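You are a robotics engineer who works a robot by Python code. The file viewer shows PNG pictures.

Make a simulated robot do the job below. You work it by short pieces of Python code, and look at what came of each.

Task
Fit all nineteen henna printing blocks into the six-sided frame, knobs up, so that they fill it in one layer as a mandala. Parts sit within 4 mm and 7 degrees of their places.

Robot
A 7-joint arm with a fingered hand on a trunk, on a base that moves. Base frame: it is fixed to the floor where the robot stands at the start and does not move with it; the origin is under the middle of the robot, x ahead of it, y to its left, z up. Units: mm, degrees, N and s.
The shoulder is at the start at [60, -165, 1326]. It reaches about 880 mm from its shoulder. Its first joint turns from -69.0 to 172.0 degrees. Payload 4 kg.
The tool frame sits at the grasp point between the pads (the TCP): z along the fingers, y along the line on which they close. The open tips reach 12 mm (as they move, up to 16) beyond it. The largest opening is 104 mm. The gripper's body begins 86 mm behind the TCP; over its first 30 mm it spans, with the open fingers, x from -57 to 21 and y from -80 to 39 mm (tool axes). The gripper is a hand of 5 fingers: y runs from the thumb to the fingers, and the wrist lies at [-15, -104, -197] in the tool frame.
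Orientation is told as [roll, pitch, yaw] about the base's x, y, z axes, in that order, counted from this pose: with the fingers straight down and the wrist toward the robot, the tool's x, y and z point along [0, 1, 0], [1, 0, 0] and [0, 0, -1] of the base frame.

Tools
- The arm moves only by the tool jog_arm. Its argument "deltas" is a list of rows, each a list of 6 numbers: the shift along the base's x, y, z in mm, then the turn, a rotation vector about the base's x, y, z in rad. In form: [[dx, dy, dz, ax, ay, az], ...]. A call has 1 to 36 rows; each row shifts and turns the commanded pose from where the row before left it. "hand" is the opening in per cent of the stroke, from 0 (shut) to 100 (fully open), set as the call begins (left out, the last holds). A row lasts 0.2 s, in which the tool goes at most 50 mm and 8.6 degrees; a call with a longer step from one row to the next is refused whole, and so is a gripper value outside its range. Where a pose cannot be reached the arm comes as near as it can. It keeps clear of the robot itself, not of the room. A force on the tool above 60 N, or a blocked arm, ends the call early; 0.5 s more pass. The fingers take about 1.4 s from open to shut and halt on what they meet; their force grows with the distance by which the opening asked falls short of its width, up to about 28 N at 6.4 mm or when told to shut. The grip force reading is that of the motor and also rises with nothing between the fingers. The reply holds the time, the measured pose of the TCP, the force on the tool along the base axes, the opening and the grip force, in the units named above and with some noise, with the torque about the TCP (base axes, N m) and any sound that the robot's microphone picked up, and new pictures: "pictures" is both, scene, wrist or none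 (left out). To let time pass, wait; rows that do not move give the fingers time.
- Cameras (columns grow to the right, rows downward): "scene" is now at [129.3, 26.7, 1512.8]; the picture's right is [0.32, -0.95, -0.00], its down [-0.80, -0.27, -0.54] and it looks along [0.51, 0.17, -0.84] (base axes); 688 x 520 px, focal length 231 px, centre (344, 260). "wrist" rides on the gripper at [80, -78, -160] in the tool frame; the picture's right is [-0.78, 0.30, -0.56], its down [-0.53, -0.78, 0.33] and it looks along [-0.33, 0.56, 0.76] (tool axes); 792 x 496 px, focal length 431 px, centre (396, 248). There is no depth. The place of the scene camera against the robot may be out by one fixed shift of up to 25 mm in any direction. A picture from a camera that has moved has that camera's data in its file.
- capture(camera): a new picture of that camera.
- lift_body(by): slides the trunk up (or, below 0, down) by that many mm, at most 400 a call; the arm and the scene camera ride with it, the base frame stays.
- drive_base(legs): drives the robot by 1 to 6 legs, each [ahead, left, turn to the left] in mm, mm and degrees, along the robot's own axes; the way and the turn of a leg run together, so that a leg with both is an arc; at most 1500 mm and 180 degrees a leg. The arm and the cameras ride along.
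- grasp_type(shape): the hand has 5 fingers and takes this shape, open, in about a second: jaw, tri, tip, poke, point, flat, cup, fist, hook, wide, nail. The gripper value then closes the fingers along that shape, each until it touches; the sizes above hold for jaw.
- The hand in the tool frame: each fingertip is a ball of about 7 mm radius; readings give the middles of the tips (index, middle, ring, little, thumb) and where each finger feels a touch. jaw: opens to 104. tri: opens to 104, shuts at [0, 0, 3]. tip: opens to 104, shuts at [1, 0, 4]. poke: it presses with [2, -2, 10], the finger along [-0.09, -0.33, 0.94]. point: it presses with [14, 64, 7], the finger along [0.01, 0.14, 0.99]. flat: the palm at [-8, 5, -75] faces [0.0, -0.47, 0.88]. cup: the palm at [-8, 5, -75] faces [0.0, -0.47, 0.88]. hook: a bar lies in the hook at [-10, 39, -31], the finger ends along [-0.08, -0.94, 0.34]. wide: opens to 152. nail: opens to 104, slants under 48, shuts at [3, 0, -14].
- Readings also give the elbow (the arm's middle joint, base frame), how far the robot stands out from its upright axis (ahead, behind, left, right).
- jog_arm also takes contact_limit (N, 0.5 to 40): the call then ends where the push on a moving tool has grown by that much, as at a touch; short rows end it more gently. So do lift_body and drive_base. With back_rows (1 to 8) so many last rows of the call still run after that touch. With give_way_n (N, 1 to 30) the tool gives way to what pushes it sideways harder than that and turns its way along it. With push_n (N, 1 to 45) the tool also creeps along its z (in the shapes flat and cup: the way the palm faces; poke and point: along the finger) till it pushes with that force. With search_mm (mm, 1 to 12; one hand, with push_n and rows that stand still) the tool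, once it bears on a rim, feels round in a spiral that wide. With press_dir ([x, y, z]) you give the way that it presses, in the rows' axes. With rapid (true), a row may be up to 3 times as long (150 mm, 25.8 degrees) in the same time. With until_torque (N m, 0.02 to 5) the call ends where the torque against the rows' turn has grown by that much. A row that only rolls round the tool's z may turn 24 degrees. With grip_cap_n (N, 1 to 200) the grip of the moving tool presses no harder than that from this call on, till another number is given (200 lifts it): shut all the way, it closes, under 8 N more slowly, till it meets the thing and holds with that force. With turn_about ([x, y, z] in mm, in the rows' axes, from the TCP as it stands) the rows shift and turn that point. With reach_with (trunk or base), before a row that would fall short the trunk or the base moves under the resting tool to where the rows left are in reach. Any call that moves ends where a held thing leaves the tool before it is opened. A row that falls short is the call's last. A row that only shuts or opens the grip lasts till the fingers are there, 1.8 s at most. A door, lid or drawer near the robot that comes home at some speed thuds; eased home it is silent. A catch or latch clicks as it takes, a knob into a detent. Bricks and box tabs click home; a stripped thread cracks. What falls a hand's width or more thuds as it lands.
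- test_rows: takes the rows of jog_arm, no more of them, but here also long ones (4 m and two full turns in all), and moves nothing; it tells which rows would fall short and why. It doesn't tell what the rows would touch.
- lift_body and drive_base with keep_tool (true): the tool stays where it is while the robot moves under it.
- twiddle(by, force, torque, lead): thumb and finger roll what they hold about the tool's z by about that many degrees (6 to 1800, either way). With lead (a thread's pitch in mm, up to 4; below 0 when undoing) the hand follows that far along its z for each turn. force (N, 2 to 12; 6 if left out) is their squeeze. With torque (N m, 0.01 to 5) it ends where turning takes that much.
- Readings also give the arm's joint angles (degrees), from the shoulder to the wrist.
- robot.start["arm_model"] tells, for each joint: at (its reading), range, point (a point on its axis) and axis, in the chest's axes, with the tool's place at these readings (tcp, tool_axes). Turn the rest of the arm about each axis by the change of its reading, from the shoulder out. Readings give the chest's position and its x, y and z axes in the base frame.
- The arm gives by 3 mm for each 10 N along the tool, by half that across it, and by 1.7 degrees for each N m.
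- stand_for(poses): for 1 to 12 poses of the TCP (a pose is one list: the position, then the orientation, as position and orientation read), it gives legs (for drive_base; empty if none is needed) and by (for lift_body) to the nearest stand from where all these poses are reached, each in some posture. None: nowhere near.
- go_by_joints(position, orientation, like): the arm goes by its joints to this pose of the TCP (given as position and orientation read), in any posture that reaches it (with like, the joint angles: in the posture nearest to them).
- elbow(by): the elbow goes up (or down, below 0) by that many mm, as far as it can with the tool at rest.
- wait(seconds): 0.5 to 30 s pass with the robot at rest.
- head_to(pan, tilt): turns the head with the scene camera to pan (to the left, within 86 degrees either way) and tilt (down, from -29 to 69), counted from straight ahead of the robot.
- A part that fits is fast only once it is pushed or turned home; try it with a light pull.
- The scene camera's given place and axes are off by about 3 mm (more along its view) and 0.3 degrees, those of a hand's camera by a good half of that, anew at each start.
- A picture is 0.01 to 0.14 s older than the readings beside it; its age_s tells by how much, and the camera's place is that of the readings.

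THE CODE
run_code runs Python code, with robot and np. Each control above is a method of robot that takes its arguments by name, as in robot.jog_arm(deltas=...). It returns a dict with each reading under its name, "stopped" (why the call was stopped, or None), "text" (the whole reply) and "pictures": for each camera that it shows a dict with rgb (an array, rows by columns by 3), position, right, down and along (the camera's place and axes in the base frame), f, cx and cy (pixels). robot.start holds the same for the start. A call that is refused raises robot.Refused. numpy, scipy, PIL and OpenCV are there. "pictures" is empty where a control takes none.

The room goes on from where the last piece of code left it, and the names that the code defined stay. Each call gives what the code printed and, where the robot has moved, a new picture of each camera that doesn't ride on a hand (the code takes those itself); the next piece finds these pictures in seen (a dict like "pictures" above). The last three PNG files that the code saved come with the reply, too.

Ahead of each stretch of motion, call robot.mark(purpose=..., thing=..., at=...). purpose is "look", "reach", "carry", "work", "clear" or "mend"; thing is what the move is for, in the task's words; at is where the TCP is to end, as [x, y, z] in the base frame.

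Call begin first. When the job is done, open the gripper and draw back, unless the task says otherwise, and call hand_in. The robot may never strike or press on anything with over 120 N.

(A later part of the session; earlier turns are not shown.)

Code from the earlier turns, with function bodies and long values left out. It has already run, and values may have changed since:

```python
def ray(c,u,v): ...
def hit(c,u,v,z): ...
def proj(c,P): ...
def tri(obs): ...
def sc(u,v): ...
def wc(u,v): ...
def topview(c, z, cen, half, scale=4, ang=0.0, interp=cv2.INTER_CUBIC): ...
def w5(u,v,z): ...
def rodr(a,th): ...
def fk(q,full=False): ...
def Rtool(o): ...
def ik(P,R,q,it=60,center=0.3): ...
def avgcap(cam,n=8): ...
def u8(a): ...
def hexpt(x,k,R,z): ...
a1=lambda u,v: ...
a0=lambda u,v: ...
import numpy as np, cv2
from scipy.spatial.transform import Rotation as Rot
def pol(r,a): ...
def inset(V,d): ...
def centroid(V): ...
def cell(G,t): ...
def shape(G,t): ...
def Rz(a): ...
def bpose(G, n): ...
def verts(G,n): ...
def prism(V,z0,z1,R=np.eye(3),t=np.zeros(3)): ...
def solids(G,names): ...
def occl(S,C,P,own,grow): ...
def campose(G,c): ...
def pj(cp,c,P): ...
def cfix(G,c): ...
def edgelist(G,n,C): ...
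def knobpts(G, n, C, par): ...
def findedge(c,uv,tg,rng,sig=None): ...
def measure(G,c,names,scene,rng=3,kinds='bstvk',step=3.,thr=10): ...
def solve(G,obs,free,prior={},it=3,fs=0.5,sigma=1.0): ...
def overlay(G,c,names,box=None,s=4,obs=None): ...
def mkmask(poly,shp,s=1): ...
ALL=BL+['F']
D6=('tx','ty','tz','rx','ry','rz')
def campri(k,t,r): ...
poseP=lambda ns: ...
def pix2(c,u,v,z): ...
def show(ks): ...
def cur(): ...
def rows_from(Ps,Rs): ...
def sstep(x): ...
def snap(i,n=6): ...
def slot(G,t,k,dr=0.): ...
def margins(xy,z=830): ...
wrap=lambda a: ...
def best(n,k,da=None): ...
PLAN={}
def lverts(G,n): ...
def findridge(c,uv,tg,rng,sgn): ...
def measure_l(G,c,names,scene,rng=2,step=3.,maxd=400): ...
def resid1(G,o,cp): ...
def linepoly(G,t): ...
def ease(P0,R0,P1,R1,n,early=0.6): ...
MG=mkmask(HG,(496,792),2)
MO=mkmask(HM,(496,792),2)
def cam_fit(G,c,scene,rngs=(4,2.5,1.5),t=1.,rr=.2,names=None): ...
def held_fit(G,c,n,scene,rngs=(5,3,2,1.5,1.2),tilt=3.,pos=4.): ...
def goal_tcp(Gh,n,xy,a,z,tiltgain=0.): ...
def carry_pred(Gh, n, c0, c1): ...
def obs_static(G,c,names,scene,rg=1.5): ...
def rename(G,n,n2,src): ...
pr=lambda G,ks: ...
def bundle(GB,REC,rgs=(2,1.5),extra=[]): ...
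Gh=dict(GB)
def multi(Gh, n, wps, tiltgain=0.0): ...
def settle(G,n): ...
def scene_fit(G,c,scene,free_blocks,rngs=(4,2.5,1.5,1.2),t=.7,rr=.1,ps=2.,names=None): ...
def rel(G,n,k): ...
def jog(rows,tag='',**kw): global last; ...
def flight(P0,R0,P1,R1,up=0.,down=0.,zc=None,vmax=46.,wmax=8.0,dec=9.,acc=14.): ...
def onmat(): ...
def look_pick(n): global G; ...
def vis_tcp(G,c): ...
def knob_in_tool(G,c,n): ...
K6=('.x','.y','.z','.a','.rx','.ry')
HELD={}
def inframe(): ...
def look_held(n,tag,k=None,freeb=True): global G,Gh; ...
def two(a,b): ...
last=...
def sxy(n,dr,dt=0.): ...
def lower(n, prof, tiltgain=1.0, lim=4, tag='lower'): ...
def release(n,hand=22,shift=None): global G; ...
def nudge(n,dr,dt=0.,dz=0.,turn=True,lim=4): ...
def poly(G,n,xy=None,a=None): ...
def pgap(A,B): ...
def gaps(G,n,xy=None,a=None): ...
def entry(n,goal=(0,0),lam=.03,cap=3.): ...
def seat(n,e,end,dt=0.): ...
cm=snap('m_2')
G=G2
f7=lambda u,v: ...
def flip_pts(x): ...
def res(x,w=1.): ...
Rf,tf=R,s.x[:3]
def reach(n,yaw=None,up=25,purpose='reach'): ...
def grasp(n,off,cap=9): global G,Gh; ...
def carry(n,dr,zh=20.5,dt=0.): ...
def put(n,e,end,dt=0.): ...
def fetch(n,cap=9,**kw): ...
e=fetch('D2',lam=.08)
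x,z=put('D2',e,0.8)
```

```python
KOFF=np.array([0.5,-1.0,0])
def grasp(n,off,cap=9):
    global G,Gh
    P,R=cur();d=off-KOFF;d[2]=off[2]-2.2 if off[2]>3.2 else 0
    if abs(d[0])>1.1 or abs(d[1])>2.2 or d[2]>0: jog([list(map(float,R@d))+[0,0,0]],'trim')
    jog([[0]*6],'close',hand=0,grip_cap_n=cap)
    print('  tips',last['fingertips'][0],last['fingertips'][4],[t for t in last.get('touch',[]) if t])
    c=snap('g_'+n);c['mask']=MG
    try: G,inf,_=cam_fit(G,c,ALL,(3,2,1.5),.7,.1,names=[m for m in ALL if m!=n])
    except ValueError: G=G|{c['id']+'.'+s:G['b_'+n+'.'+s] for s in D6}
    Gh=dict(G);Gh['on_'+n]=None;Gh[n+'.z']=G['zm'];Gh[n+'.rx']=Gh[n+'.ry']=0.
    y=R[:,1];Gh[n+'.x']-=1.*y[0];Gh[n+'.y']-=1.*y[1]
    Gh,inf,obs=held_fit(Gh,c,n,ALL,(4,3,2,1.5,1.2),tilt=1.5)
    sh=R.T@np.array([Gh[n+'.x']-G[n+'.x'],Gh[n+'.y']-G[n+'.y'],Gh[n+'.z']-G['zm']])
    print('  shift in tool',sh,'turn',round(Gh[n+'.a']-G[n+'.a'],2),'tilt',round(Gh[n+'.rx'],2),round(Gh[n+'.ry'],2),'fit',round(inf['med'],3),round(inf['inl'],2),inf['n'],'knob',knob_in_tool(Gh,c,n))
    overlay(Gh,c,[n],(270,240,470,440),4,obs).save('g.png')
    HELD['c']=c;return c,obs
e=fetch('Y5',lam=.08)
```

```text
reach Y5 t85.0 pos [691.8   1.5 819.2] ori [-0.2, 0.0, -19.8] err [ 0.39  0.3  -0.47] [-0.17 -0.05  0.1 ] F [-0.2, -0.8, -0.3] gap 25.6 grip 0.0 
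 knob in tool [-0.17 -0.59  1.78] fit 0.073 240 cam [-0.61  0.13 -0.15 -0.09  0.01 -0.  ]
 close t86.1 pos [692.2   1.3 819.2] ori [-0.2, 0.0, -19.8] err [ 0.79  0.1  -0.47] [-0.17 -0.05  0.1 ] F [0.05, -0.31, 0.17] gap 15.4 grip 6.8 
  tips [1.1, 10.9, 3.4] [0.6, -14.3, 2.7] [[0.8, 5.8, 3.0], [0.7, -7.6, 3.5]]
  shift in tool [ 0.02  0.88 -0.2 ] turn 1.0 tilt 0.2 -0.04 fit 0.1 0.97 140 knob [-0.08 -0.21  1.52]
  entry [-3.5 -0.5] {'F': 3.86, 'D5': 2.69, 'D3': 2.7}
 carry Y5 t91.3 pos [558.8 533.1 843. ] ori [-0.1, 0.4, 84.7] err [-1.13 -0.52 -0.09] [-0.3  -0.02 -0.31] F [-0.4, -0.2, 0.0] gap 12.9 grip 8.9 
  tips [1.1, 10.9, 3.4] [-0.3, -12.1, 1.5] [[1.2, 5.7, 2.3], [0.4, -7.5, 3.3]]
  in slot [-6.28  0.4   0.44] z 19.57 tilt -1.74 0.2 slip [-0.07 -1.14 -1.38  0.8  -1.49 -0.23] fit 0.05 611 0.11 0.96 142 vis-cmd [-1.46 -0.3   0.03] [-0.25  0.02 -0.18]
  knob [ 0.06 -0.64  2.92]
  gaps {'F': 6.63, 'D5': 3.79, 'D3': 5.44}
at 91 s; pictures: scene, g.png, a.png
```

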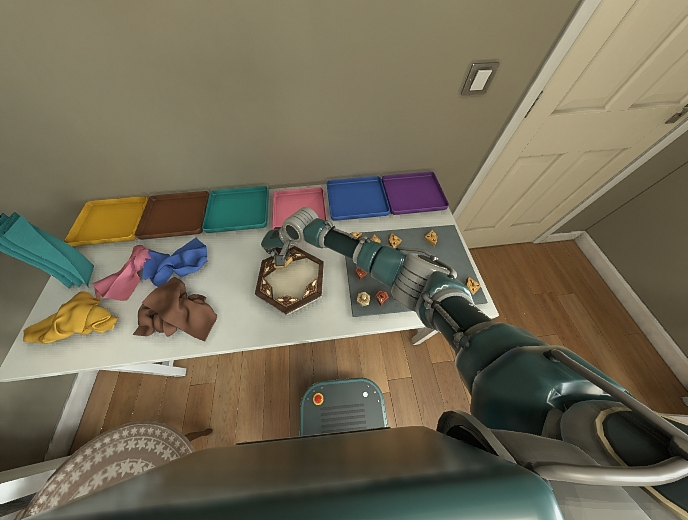

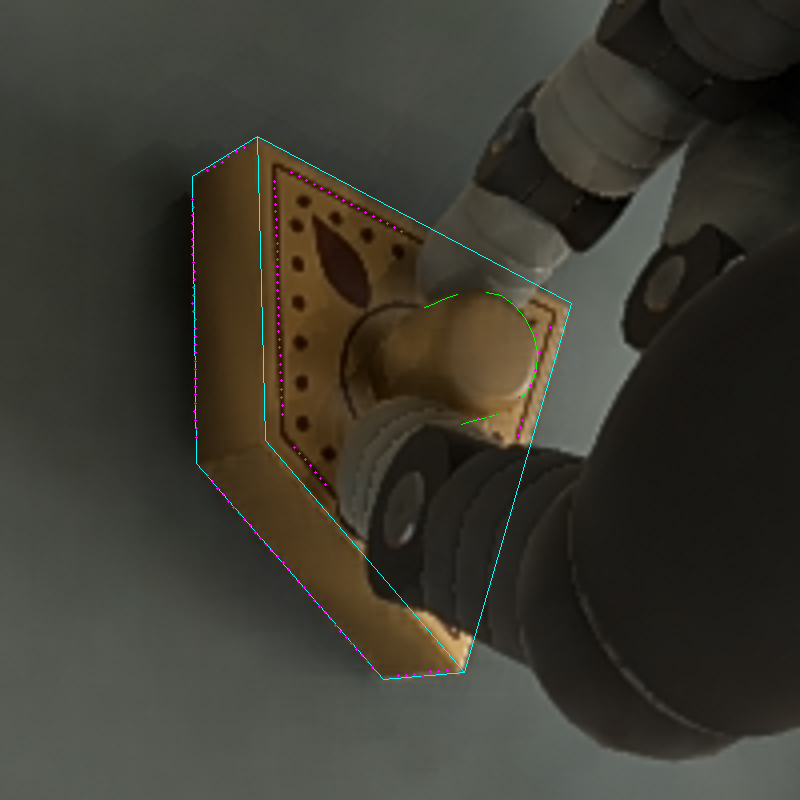

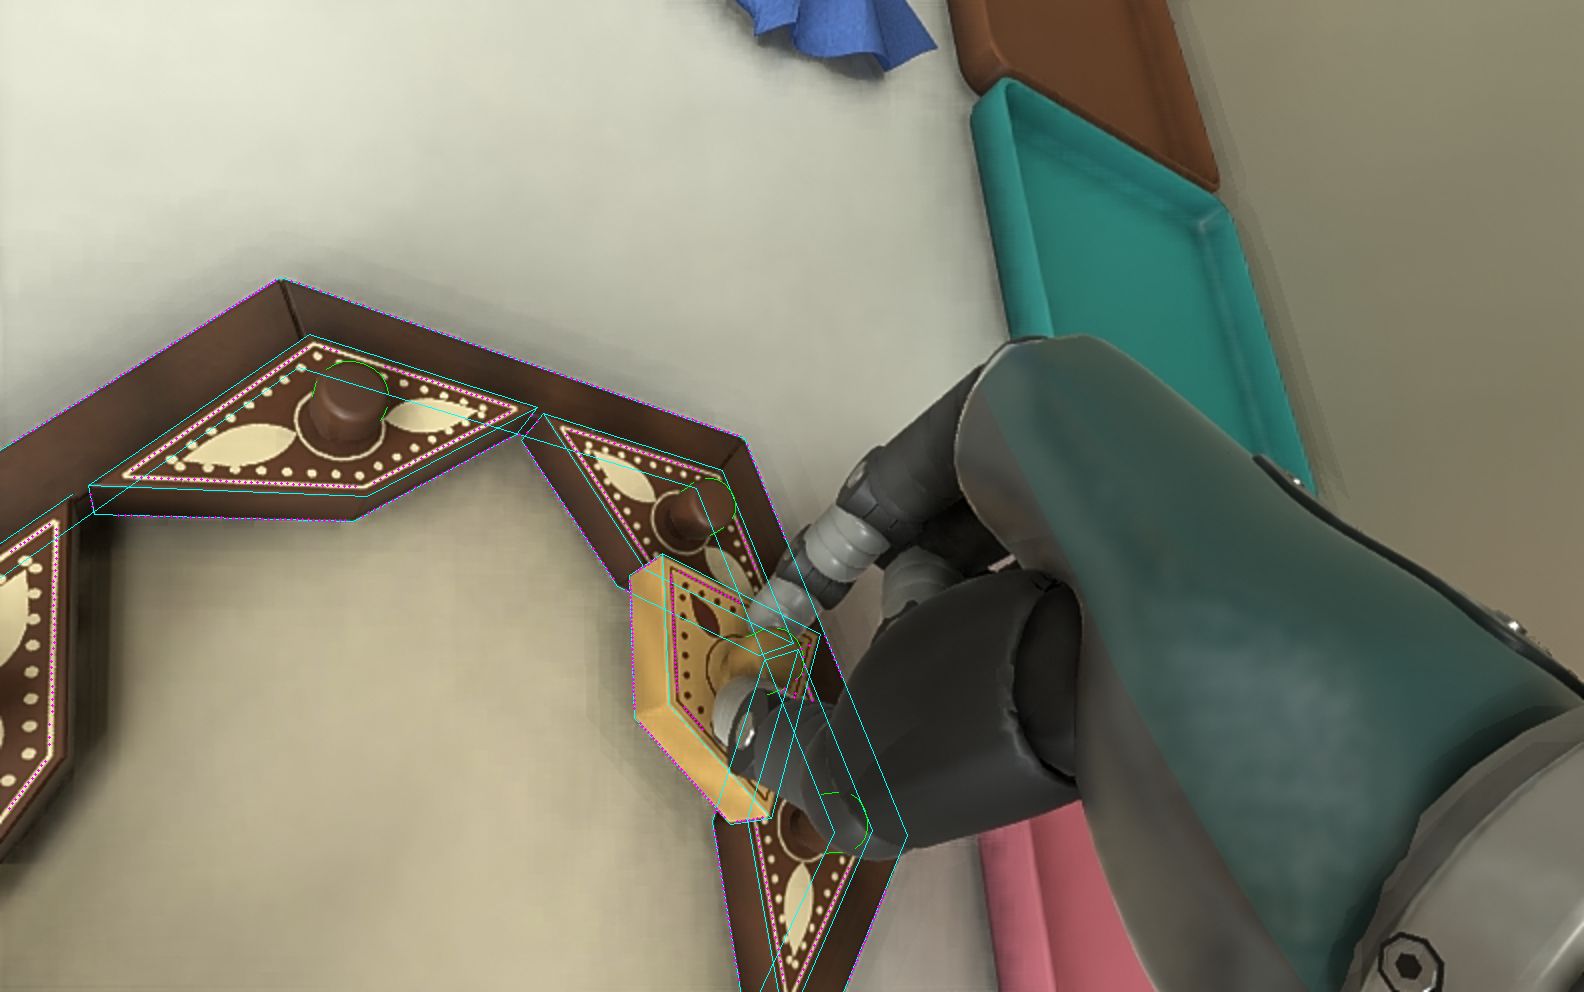

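```python
def seat(n,e,end,dt=0.,zend=-.6):
    z0=Gh[n+'.z']-G['zf'];x=rel(Gh,n,PLAN[n][0])
    e=np.array(e,float)
    # keep a roomier start if the block already hangs further in
    if x[0]<e[0] and min(gaps(Gh,n,*sxy(n,x[0],e[1])).values(),default=9)>2.2: e[0]=max(x[0],e[0]-2)
    return lower(n,[(e[0],e[1],max(min(19.3,z0),z0-2)),(e[0],e[1],16.5),(e[0],e[1],12),(e[0],e[1],7.5),(e[0]*.7+end*.3,e[1]*.7+dt*.3,3.8),(e[0]*.25+end*.75,e[1]*.25+dt*.75,1.5),(end,dt,.4),(end,dt,zend)])
x,z=put('Y5',e,1.3)
```

```text
lower Y5 t93.7 pos [562.8 537.6 825.2] ori [0.0, -1.7, 84.8] err [-2.83  0.02  2.25] [0.06 0.1  0.23] F [-3.2, -1.1, 2.2] gap 12.9 grip 9.0 STOP:stopped in row 8: the force on the tool changed by as much as was asked; the commanded pose now lies on the row's line, as far along as the tool got
  in slot [0.05 0.52 0.32] z 0.06 tilt -0.07 0.71 slip [-0.9  -0.56 -0.63 -0.14 -0.22  0.66] fit 0.04 605 0.09 0.99 140 vis-cmd [ 1.02 -0.31 -0.93] [-0.17 -0.02  0.04]
  gaps {'F': 0.3, 'D5': 0.21, 'D3': 1.16}
at 94 s; pictures: scene, a.png
```

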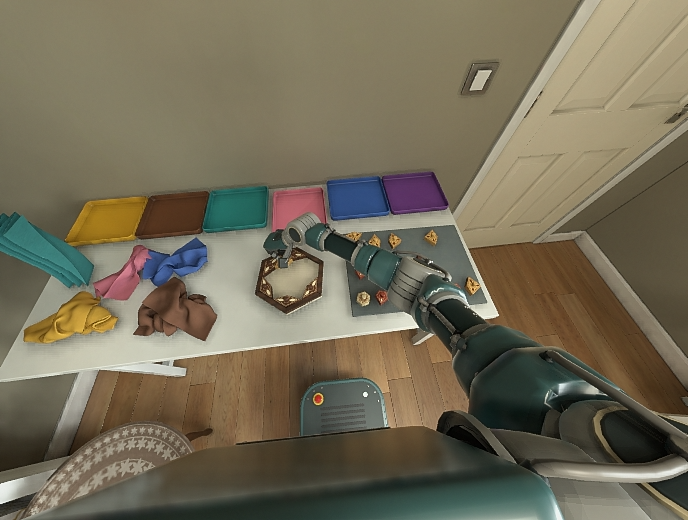

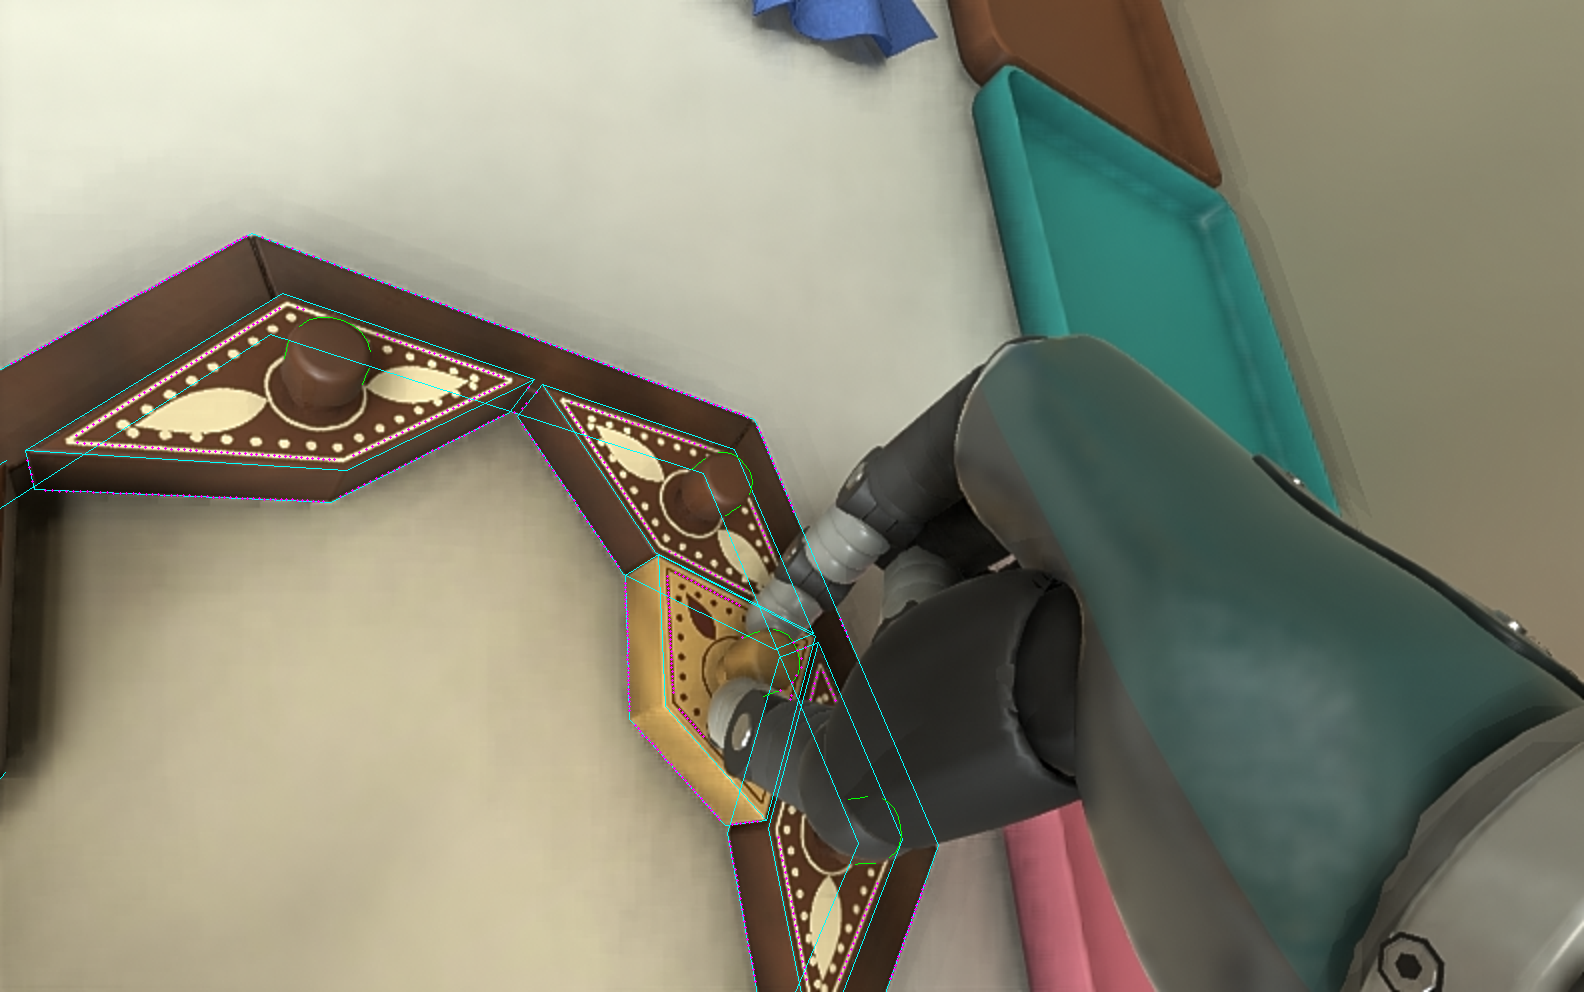

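```python
c4,o4=release('Y5')
ev=np.r_[pol(1,21.6),0];lv=np.r_[pol(1,111.6),0]
def Rroll(al): return Rot.from_rotvec(ev*np.radians(al)).as_matrix()@Rtool([0,0,21.6])
PIN=np.array([0.5,-1.,3.5])
KM=tf+Rf[:,2]*(G['h']+9)
Ra=Rroll(48);Pa=KM-Ra@PIN;Pb=Pa-Ra[:,2]*32
rows,Ps=flight(*cur(),Pb,Ra,25,10,zc=885,dec=7)
print(len(rows));print(robot.test_rows(deltas=rows)['text'])
big=[list(np.r_[Pb-cur()[0],Rot.from_matrix(Ra@cur()[1].T).as_rotvec()]),list(np.r_[Pa-Pb,0,0,0])]
Pc=KM+lv*15+[0,0,40]
big+=[list(np.r_[Pc-Pa,-ev*np.radians(48)]),list(np.r_[lv*15+[0,0,-15],-ev*np.radians(40)])]
print(robot.test_rows(deltas=[[float(x) for x in b] for b in big])['text'])
# lowest points of the hand's boxes along the path
def handpts():
    pts=[[x,y,z] for x in(-57,21) for y in(-80,39) for z in(-86,-116)]+[[-53,y,-54] for y in(-15,25)]+[[100,-78,-140],[100,-78,-175]]
    return np.array(pts,float)
P,R=cur()
for d in rows:
    P=P+d[:3];R=Rot.from_rotvec(d[3:]).as_matrix()@R;H=handpts()@R.T+P;i=H[:,2].argmin();print(P.round(),H[i].round())
print((handpts()@Ra.T+Pa).round())
```

```text
open t95.2 pos [566.6 538.  824.7] ori [-0.1, -1.8, 84.7] err [ 3.8  0.4 -0.5] [ 0.09 -0.11 -0.1 ] F [-0.71, -0.45, 0.69] gap 21.1 grip 0.1 
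  placed {'D1': [-0.39, -0.25, 0.04], 'D5': [-0.69, 0.09, 0.25], 'D3': [-0.28, -0.01, 0.06], 'Y5': [0.16, 0.52, 0.22]} fit 0.05 671
17
every row is in reach
fingertips at the last pose, as now bent (base frame): [[680.0, 57.0, 820.0], [677.0, 6.0, 848.0], [680.0, -12.0, 843.0], [684.0, -22.0, 838.0], [646.0, 42.0, 820.0]]
every row is in reach
fingertips at the last pose, as now bent (base frame): [[660.0, 104.0, 820.0], [630.0, 121.0, 867.0], [629.0, 115.0, 885.0], [630.0, 109.0, 896.0], [626.0, 91.0, 821.0]]
[567. 538. 835.] [618. 516. 889.]
[568. 533. 858.] [619. 511. 911.]
[574. 499. 871.] [627. 471. 921.]
[583. 456. 879.] [636. 421. 924.]
[592. 412. 883.] [644. 370. 923.]
[601. 368. 886.] [651. 320. 921.]
[610. 323. 887.] [657. 270. 916.]
[619. 279. 887.] [663. 220. 910.]
[628. 235. 885.] [667. 171. 903.]
[637. 191. 882.] [671. 123. 895.]
[645. 148. 877.] [674.  77. 885.]
[653. 111. 871.] [676.  38. 874.]
[659.  82. 862.] [678.   7. 862.]
[663.  60. 852.] [679. -15. 850.]
[665.  49. 839.] [679. -27. 835.]
[665.  48. 828.] [679. -28. 824.]
[665.  48. 823.] [679. -28. 820.]
[[620. -54. 817.]
 [628. -75. 837.]
 [730. -10. 817.]
 [739. -31. 837.]
 [601.  -6. 875.]
 [609. -27. 895.]
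 [711.  38. 875.]
 [719.  17. 895.]
 [671.  -6. 799.]
 [708.   9. 799.]
 [598.   7. 970.]
 [607. -17. 993.]]
at 95 s; pictures: scene
```

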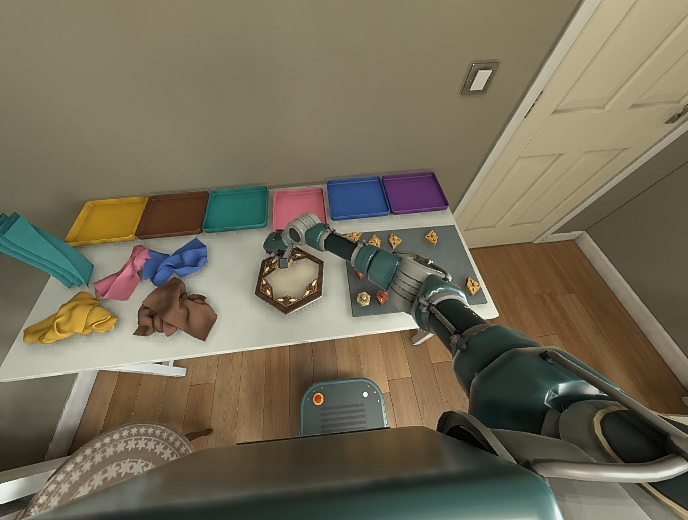

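```python
Ra=Rroll(45);Pa=KM-Ra@PIN;Pb=Pa-Ra[:,2]*30
robot.mark(purpose='mend',thing='fallen dark kite printing block',at=[float(x) for x in Pa])
rows,Ps=flight(*cur(),Pb,Ra,25,20,zc=890,dec=7)
r=jog(rows,'to fallen',hand=24)
cf=snap('f_1');cf['mask']=MO|MG
_edgelist0=edgelist
def edgelist(G,n,C):
    if n=='F': return _edgelist0(G,n,C)
    W=verts(G,n);m=(len(W)-2)//2;up=W[-2]-W[-1];up=up/np.linalg.norm(up);d=C-W[-1];ct=up@d/np.linalg.norm(d)
    if up[2]>.9: return _edgelist0(G,n,C)
    fr=[];L=[]
    for k in range(m):
        j=(k+1)%m;o=np.cross(W[j]-W[k],up);o/=np.linalg.norm(o);d=C-(W[k]+W[j])/2;fr.append(o@d/np.linalg.norm(d))
    db=C-W[m:2*m].mean(0);cb=-up@db
    for k in range(m):
        j=(k+1)%m
        if (fr[k]>0)!=(ct>0): L.append((k,j,'b'))
        if (fr[k]>0)!=(cb>0): L.append((m+k,m+j,'b'))
        if fr[k]*fr[k-1]<0: L.append((k,m+k,'v'))
    return W,L
def setpose(G,n,R2,t2):
    up=R2[:,2];ax=np.cross([0,0,1.],up);rv=ax/max(1e-9,np.linalg.norm(ax))*np.arctan2(np.linalg.norm(ax),up[2])
    Rr=Rot.from_rotvec(-rv).as_matrix()@R2
    return G|{'on_'+n:None,n+'.x':t2[0],n+'.y':t2[1],n+'.z':t2[2],n+'.a':np.degrees(np.arctan2(Rr[1,0],Rr[0,0])),n+'.rx':np.degrees(rv[0]),n+'.ry':np.degrees(rv[1])}
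Gf=setpose(G,'D4',Rf,tf)
overlay(Gf,cf,ALL+['D4'],None,2).save('a.png')
```

```text
to fallen t99.1 pos [663.3  50.5 820.7] ori [45.0, 0.1, 21.9] err [ 2.68  0.5  -2.98] [-0.13  0.05  0.16] F [0.0, -0.3, -0.7] gap 23.5 grip 0.0
at 99 s; pictures: scene, a.png
```

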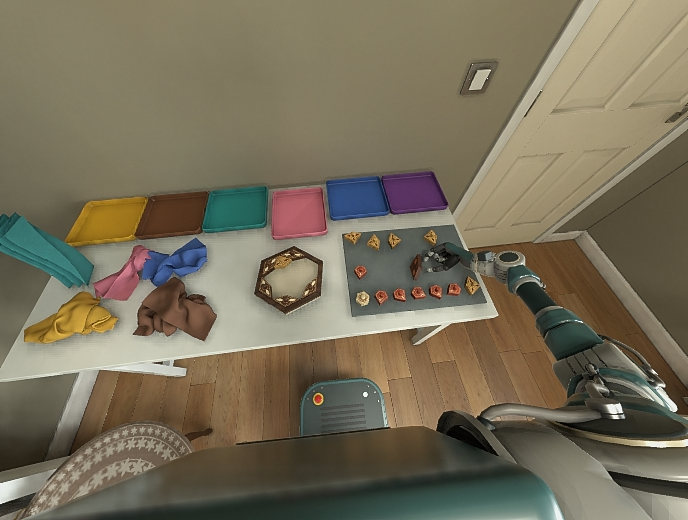

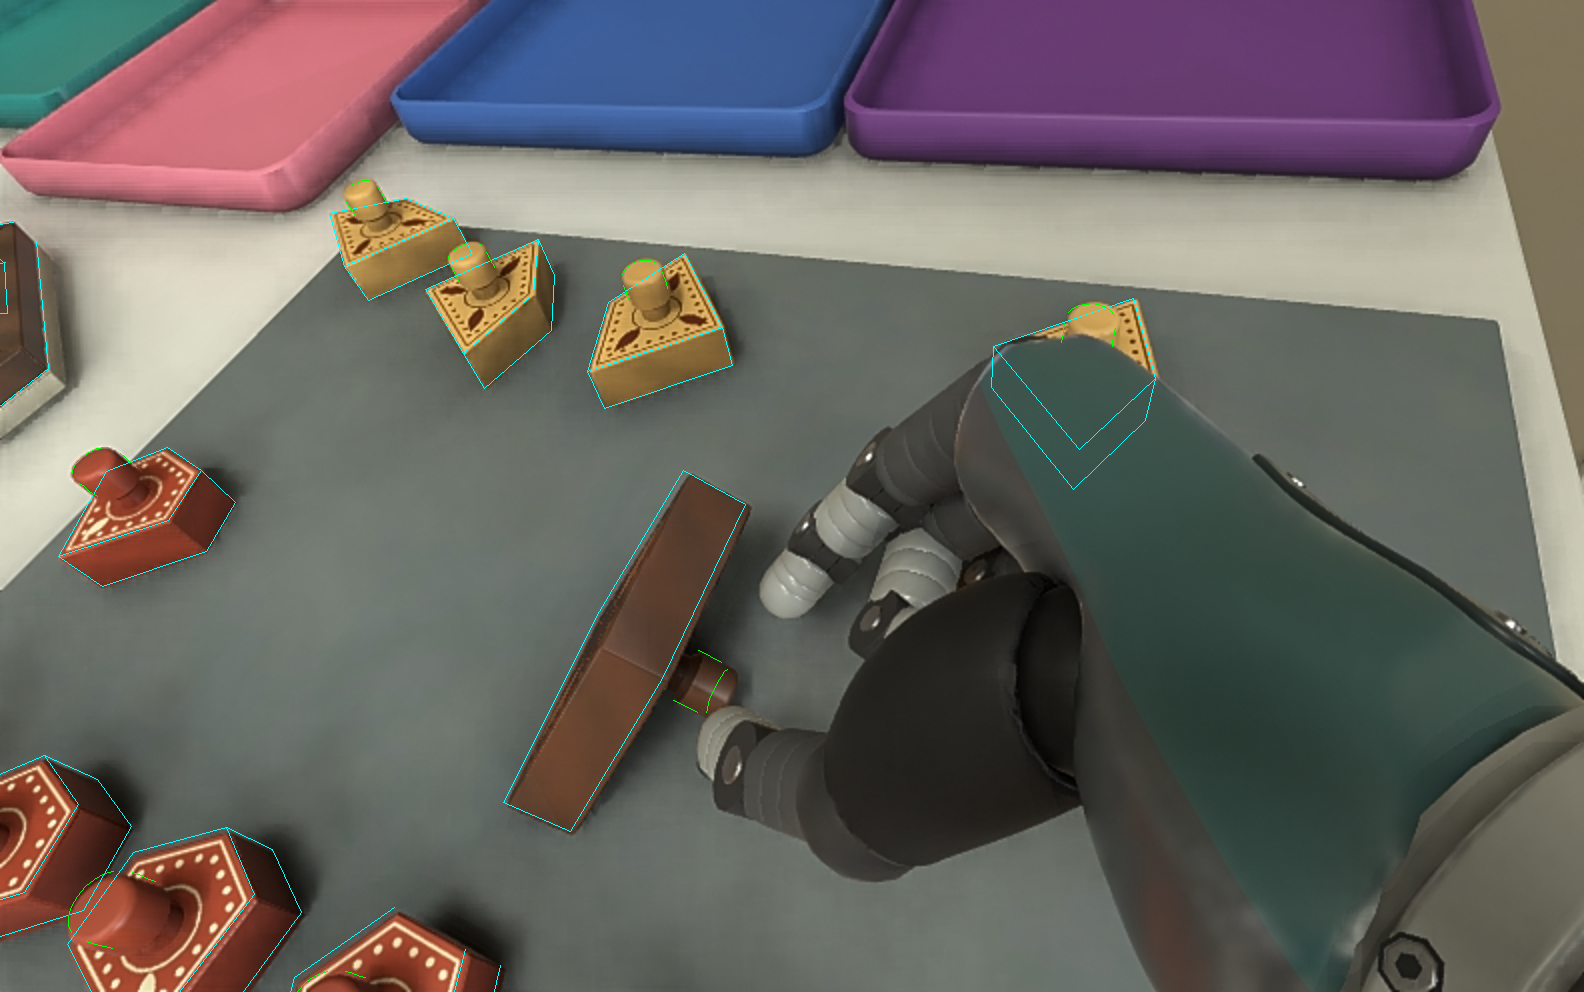

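```python
G,inf,obs=scene_fit(G,cf,ALL,onmat(),ps=1.);print(inf['med']);Gf=setpose(G,'D4',Rf,tf)
keys=['D4'+s for s in K6]
for rg in (4,3,2,1.5):
    obs=measure(Gf,cf,['D4'],['D4'],rg,'bv',2.)+measure(Gf,cm,['D4'],['D4'],rg,'bv',2.)
    Gf,inf=solve(Gf,obs,keys,{k:(Gf[k],3) for k in keys},fs=.5)
Rf,tf=bpose(Gf,'D4');print(inf['med'],tf,Rf[:,2],verts(Gf,'D4')[:4])
KM=tf+Rf[:,2]*(G['h']+10.)
Pv,Rv=vis_tcp(G,cf);d=(KM-Ra@PIN)-Pv;print(KM,d,Ra.T@d)
P0,R0=cur();dl=Ra.T@d
ts=np.array([0,.25,.55,.8,.95,1.]);fx=sstep(ts/.55)
r=jog(rows_from([P0+Ra@(dl*[a,a,b]) for a,b in zip(fx,ts)],[R0]*6),'in',contact_limit=4)
cf2=snap('f_2');cf2['mask']=MO|MG
G,inf,obs=scene_fit(G,cf2,ALL,onmat(),ps=.5);Gf=setpose(G,'D4',Rf,tf)
print('knob in tool',knob_in_tool(Gf,cf2,'D4'))
overlay(Gf,cf2,ALL+['D4'],(220,200,480,460),5).save('a.png')
```

```text
0.09349931583000168
0.1682178418654353 [646.93  92.46 814.44] [ 0.29 -0.76 -0.58] [[657.88  93.35 788.8 ]
 [692.07  78.75 824.8 ]
 [647.35  67.76 816.63]
 [609.8   74.2  789.5 ]]
[654.99  71.63 798.34] [ -6.86  19.9  -20.91] [ 0.08  0.94 29.65]
 in t100.9 pos [654.5  69.  799.1] ori [45.0, 0.1, 21.8] err [ 0.75 -0.9  -3.67] [-0.13  0.05  0.06] F [-0.7, 0.0, 0.9] gap 23.7 grip 0.0 
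knob in tool [-0.36  0.59  4.07]
at 101 s; pictures: scene, a.png
```

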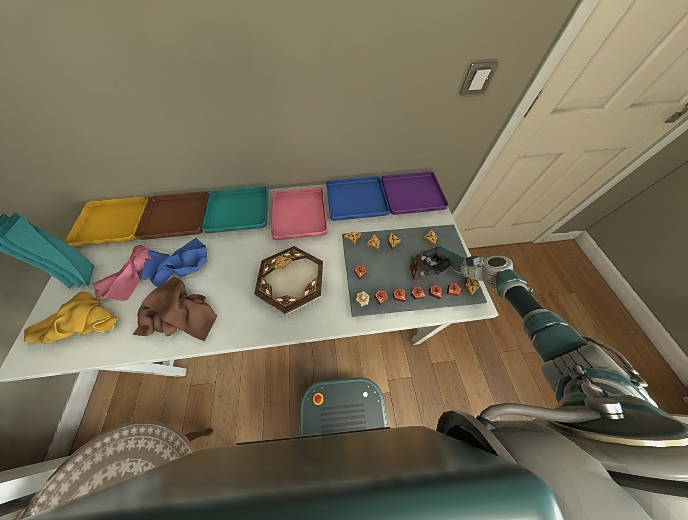

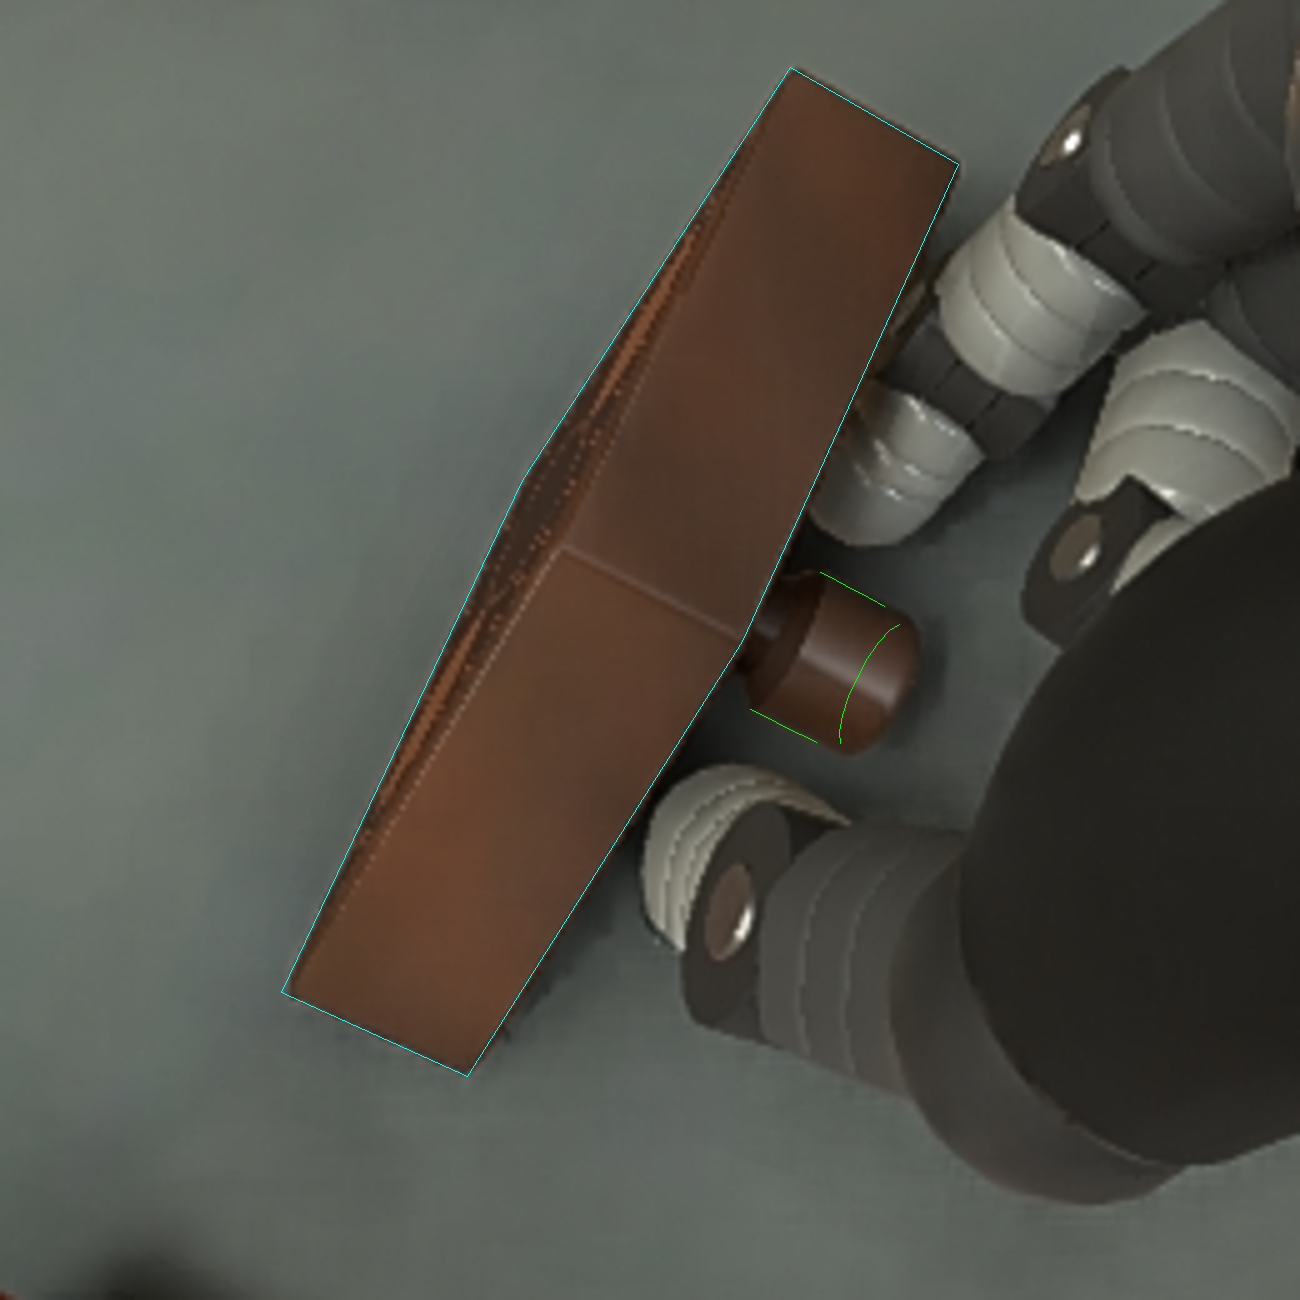

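```python
jog([[0]*6],'close',hand=0,grip_cap_n=9)
print('  tips',last['fingertips'][0],last['fingertips'][4],[t for t in last.get('touch',[]) if t])
assert last['finger_gap']>5 and last['gripper_force']>4
cf3=snap('f_3');cf3['mask']=MG
G,inf,obs=cam_fit(G,cf3,ALL,(3,2,1.5),.7,.1);Gf=setpose(G,'D4',Rf,tf)
Gf['D4.x']-=ev[0]*2;Gf['D4.y']-=ev[1]*2
for rg in (5,4,3,2,1.5):
    obs=measure(Gf,cf3,['D4'],['D4'],rg,'bv',2.)
    Gf,inf=solve(Gf,obs,keys,{k:(Gf[k],1.) for k in keys},fs=.5)
Rg,tg=bpose(Gf,'D4');print(inf['med'],tg-tf,np.degrees(Rot.from_matrix(Rg@Rf.T).as_rotvec()),knob_in_tool(Gf,cf3,'D4'))
im1=overlay(Gf,cf3,['D4'],(220,200,480,460),3)
P0,R0=cur();pin=tg+Rg[:,2]*(G['h']+10);W=verts(Gf,'D4')[:8]-pin
Ps=[P0];Rs=[R0];N=13
for i in range(1,N+1):
    s=i/N;f=.35*sstep(s)+.65*s;dR=Rot.from_rotvec(-ev*np.radians(85*f)).as_matrix()
    low=(W@dR.T)[:,2].min();cl=5*min(1,s*5) if s<.8 else 5-2.5*(s-.8)/.2
    q=np.r_[(pin+lv*15*sstep(s))[:2],G['zm']-low+cl]
    Ps.append(q+dR@(P0-pin));Rs.append(dR@R0)
rows=rows_from(Ps,Rs);print(np.array(Ps)[:,2],robot.test_rows(deltas=rows)['text'])
robot.mark(purpose='mend',thing='fallen dark kite printing block',at=[float(x) for x in Ps[-1]])
r=jog(rows,'roll')
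print('  tips',last['fingertips'][0],last['fingertips'][4],[t for t in last.get('touch',[]) if t])
cf4=snap('f_4');cf4['mask']=MG
Ra_,Ca_,_,_=campose(Gf,cf3);Rb_,Cb_,_,_=campose(Gf,cf4);dR=Rb_@Ra_.T
Gf4=setpose(Gf,'D4',dR@Rg,Cb_+dR@(tg-Ca_))
two(im1,overlay(Gf4,cf4,['D4'],(220,200,480,460),3)).save('a.png')
overlay(Gf4,cf4,ALL+['D4'],None,2).save('b.png')
```

```text
close t101.6 pos [654.4  69.3 799.1] ori [45.0, 0.1, 21.8] err [ 0.65 -0.6  -3.67] [-0.13  0.05  0.06] F [-0.03, -0.47, 0.9] gap 6.9 grip 2.8 
  tips [1.0, 11.2, 4.4] [0.8, -13.9, 3.0] [[1.1, 5.8, 5.1], [-2.2, -11.9, 7.3]]
Traceback (most recent call last):
  File "code47", line 4, in <module>
    assert last['finger_gap']>5 and last['gripper_force']>4
           ^^^^^^^^^^^^^^^^^^^^^^^^^^^^^^^^^^^^^^^^^^^^^^^^
AssertionError
at 102 s; pictures: scene
```

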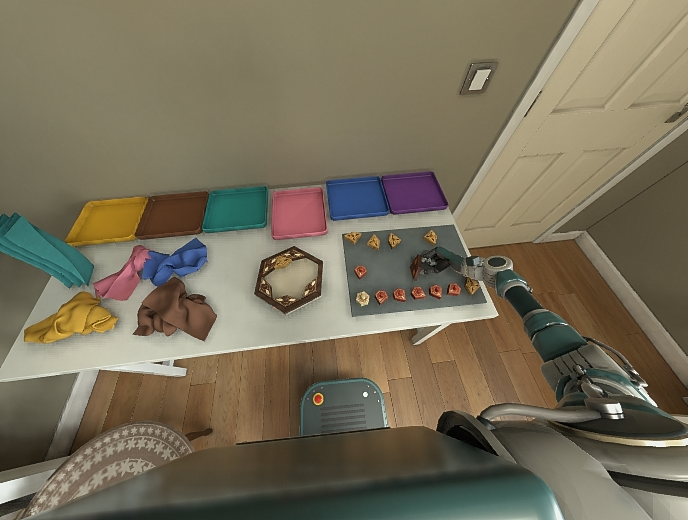

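```python
last=robot.wait(seconds=0.5);print(last['finger_gap'],last['gripper_force'],last['mean force'] if 'mean force' in last else last['ft_force'],last['position'])
print('  tips',last['fingertips'][0],last['fingertips'][4],[t for t in last.get('touch',[]) if t])
cf3=snap('f_3');cf3['mask']=MG
G,inf,obs=cam_fit(G,cf3,ALL,(3,2,1.5),.7,.1);Gf=setpose(G,'D4',Rf,tf)
Gf['D4.x']-=ev[0]*2;Gf['D4.y']-=ev[1]*2
for rg in (5,4,3,2,1.5):
    obs=measure(Gf,cf3,['D4'],['D4'],rg,'bv',2.)
    Gf,inf=solve(Gf,obs,keys,{k:(Gf[k],1.) for k in keys},fs=.5)
Rg,tg=bpose(Gf,'D4');print(inf['med'],tg-tf,np.degrees(Rot.from_matrix(Rg@Rf.T).as_rotvec()),knob_in_tool(Gf,cf3,'D4'))
overlay(Gf,cf3,['D4'],(220,200,480,460),5).save('a.png')
```

```text
9.4 4.0 [0.2, -0.29, 0.51] [654.5, 69.3, 798.8]
  tips [0.7, 10.0, 4.4] [0.5, -13.4, 3.4] [[1.3, 5.3, 2.7], [-0.3, -8.4, 2.7]]
0.08139115134885831 [-1.23 -1.46  1.41] [ 0.12 -1.73 -1.66] [ 0.14 -1.41  1.82]
at 102 s; pictures: scene, a.png
```

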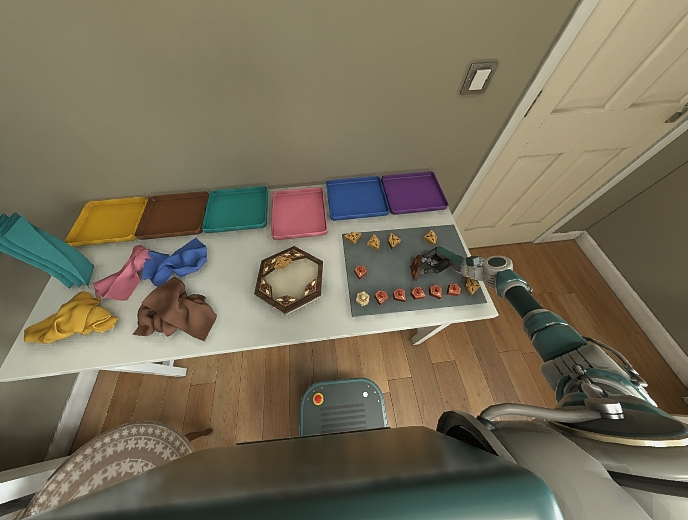

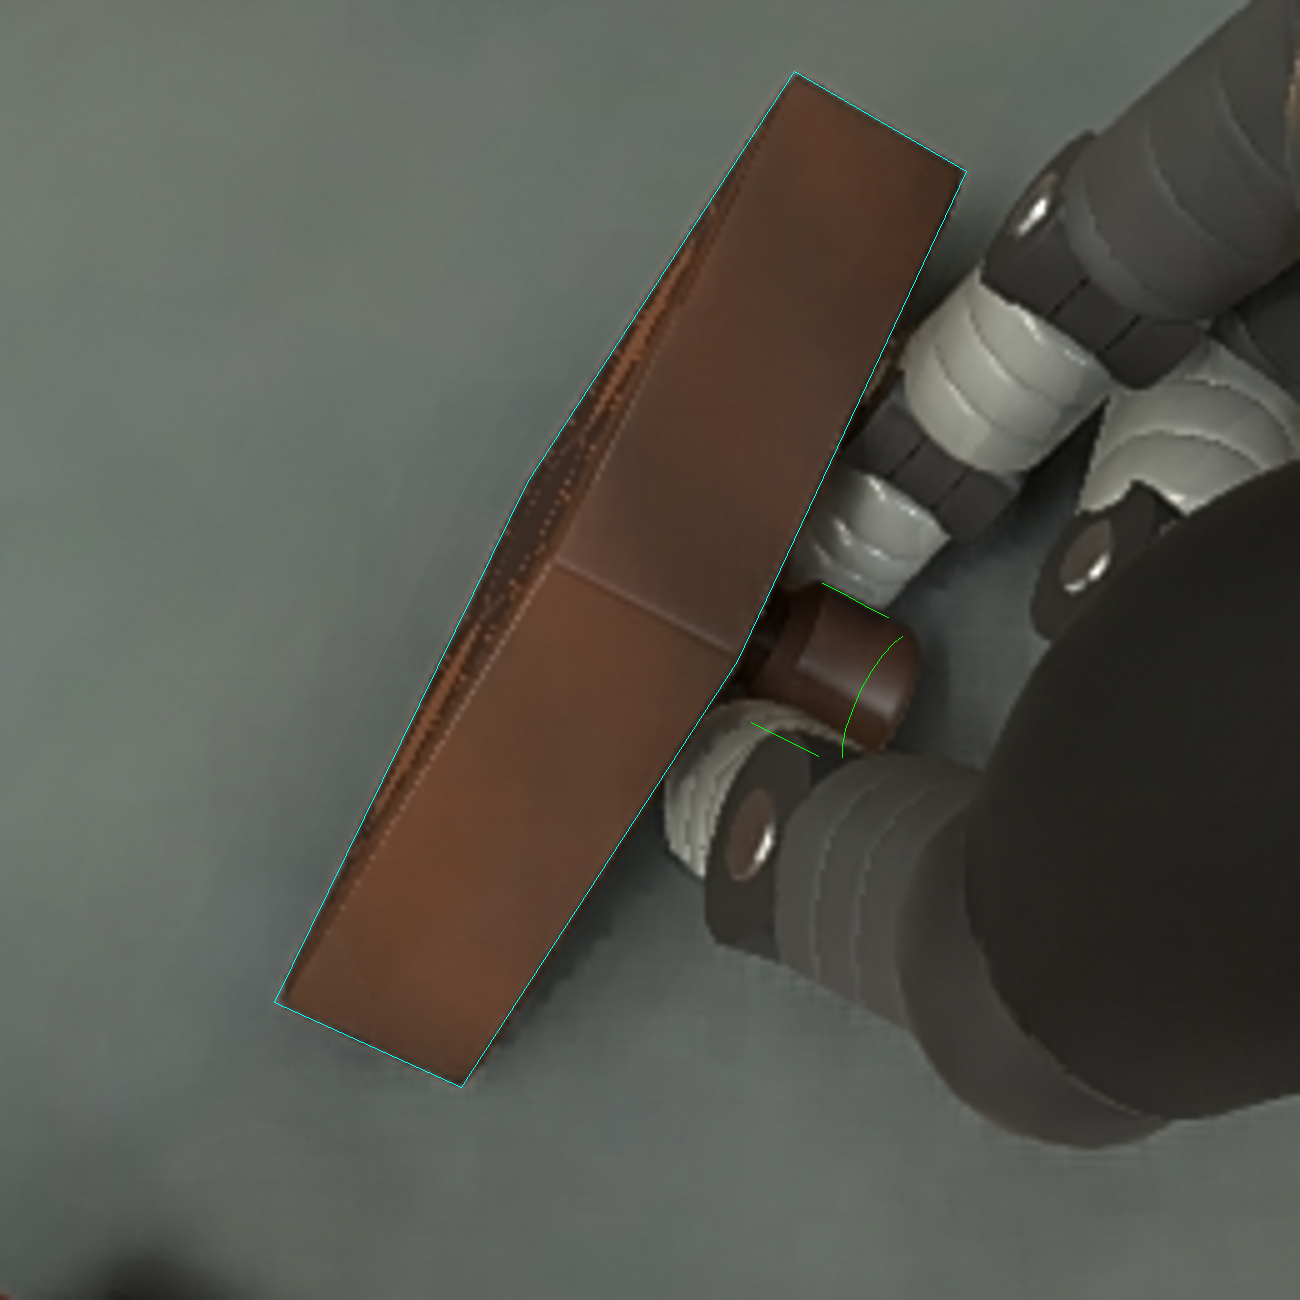

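```python
P0,R0=cur();pin=tg+Rg[:,2]*(G['h']+10);W=verts(Gf,'D4')[:8]-pin
Ps=[P0];Rs=[R0];N=13
for i in range(1,N+1):
    s=i/N;f=.35*sstep(s)+.65*s;dR=Rot.from_rotvec(-ev*np.radians(85*f)).as_matrix()
    low=(W@dR.T)[:,2].min();cl=1.5+4*min(1,s*5) if s<.8 else 5.5-2.5*(s-.8)/.2
    q=np.r_[(pin+lv*15*sstep(s))[:2],G['zm']-low+cl]
    Ps.append(q+dR@(P0-pin));Rs.append(dR@R0)
rows=rows_from(Ps,Rs);print(np.array(Ps)[:,2],robot.test_rows(deltas=rows)['text'])
robot.mark(purpose='mend',thing='fallen dark kite printing block',at=[float(x) for x in Ps[-1]])
r=jog(rows,'roll')
print('  tips',last['fingertips'][0],last['fingertips'][4],[t for t in last.get('touch',[]) if t])
cf4=snap('f_4');cf4['mask']=MG
Ra_,Ca_,_,_=campose(Gf,cf3);Rb_,Cb_,_,_=campose(Gf,cf4);dR=Rb_@Ra_.T
Gf4=setpose(Gf,'D4',dR@Rg,Cb_+dR@(tg-Ca_))
overlay(Gf4,cf4,ALL+['D4'],None,2).save('b.png')
```

```text
[798.8  803.79 807.26 810.23 812.24 814.1  816.74 820.33 823.44 825.99 827.93 828.73 828.63 828.13] every row is in reach
fingertips at the last pose, as now bent (base frame): [[661.0, 85.0, 827.0], [638.0, 106.0, 874.0], [638.0, 98.0, 891.0], [639.0, 93.0, 902.0], [638.0, 77.0, 827.0]]
 roll t105.3 pos [651.   83.8 831.1] ori [-40.2, -0.2, 21.5] err [ 2.66  0.22 -1.  ] [-0.16 -0.43 -0.11] F [-0.3, 0.5, -0.8] gap 10.5 grip 4.0 
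  tips [0.7, 10.0, 4.4] [0.5, -13.4, 3.4] [[0.6, 5.2, 2.3], [0.7, -8.8, 2.0]]
at 105 s; pictures: scene, b.png
```

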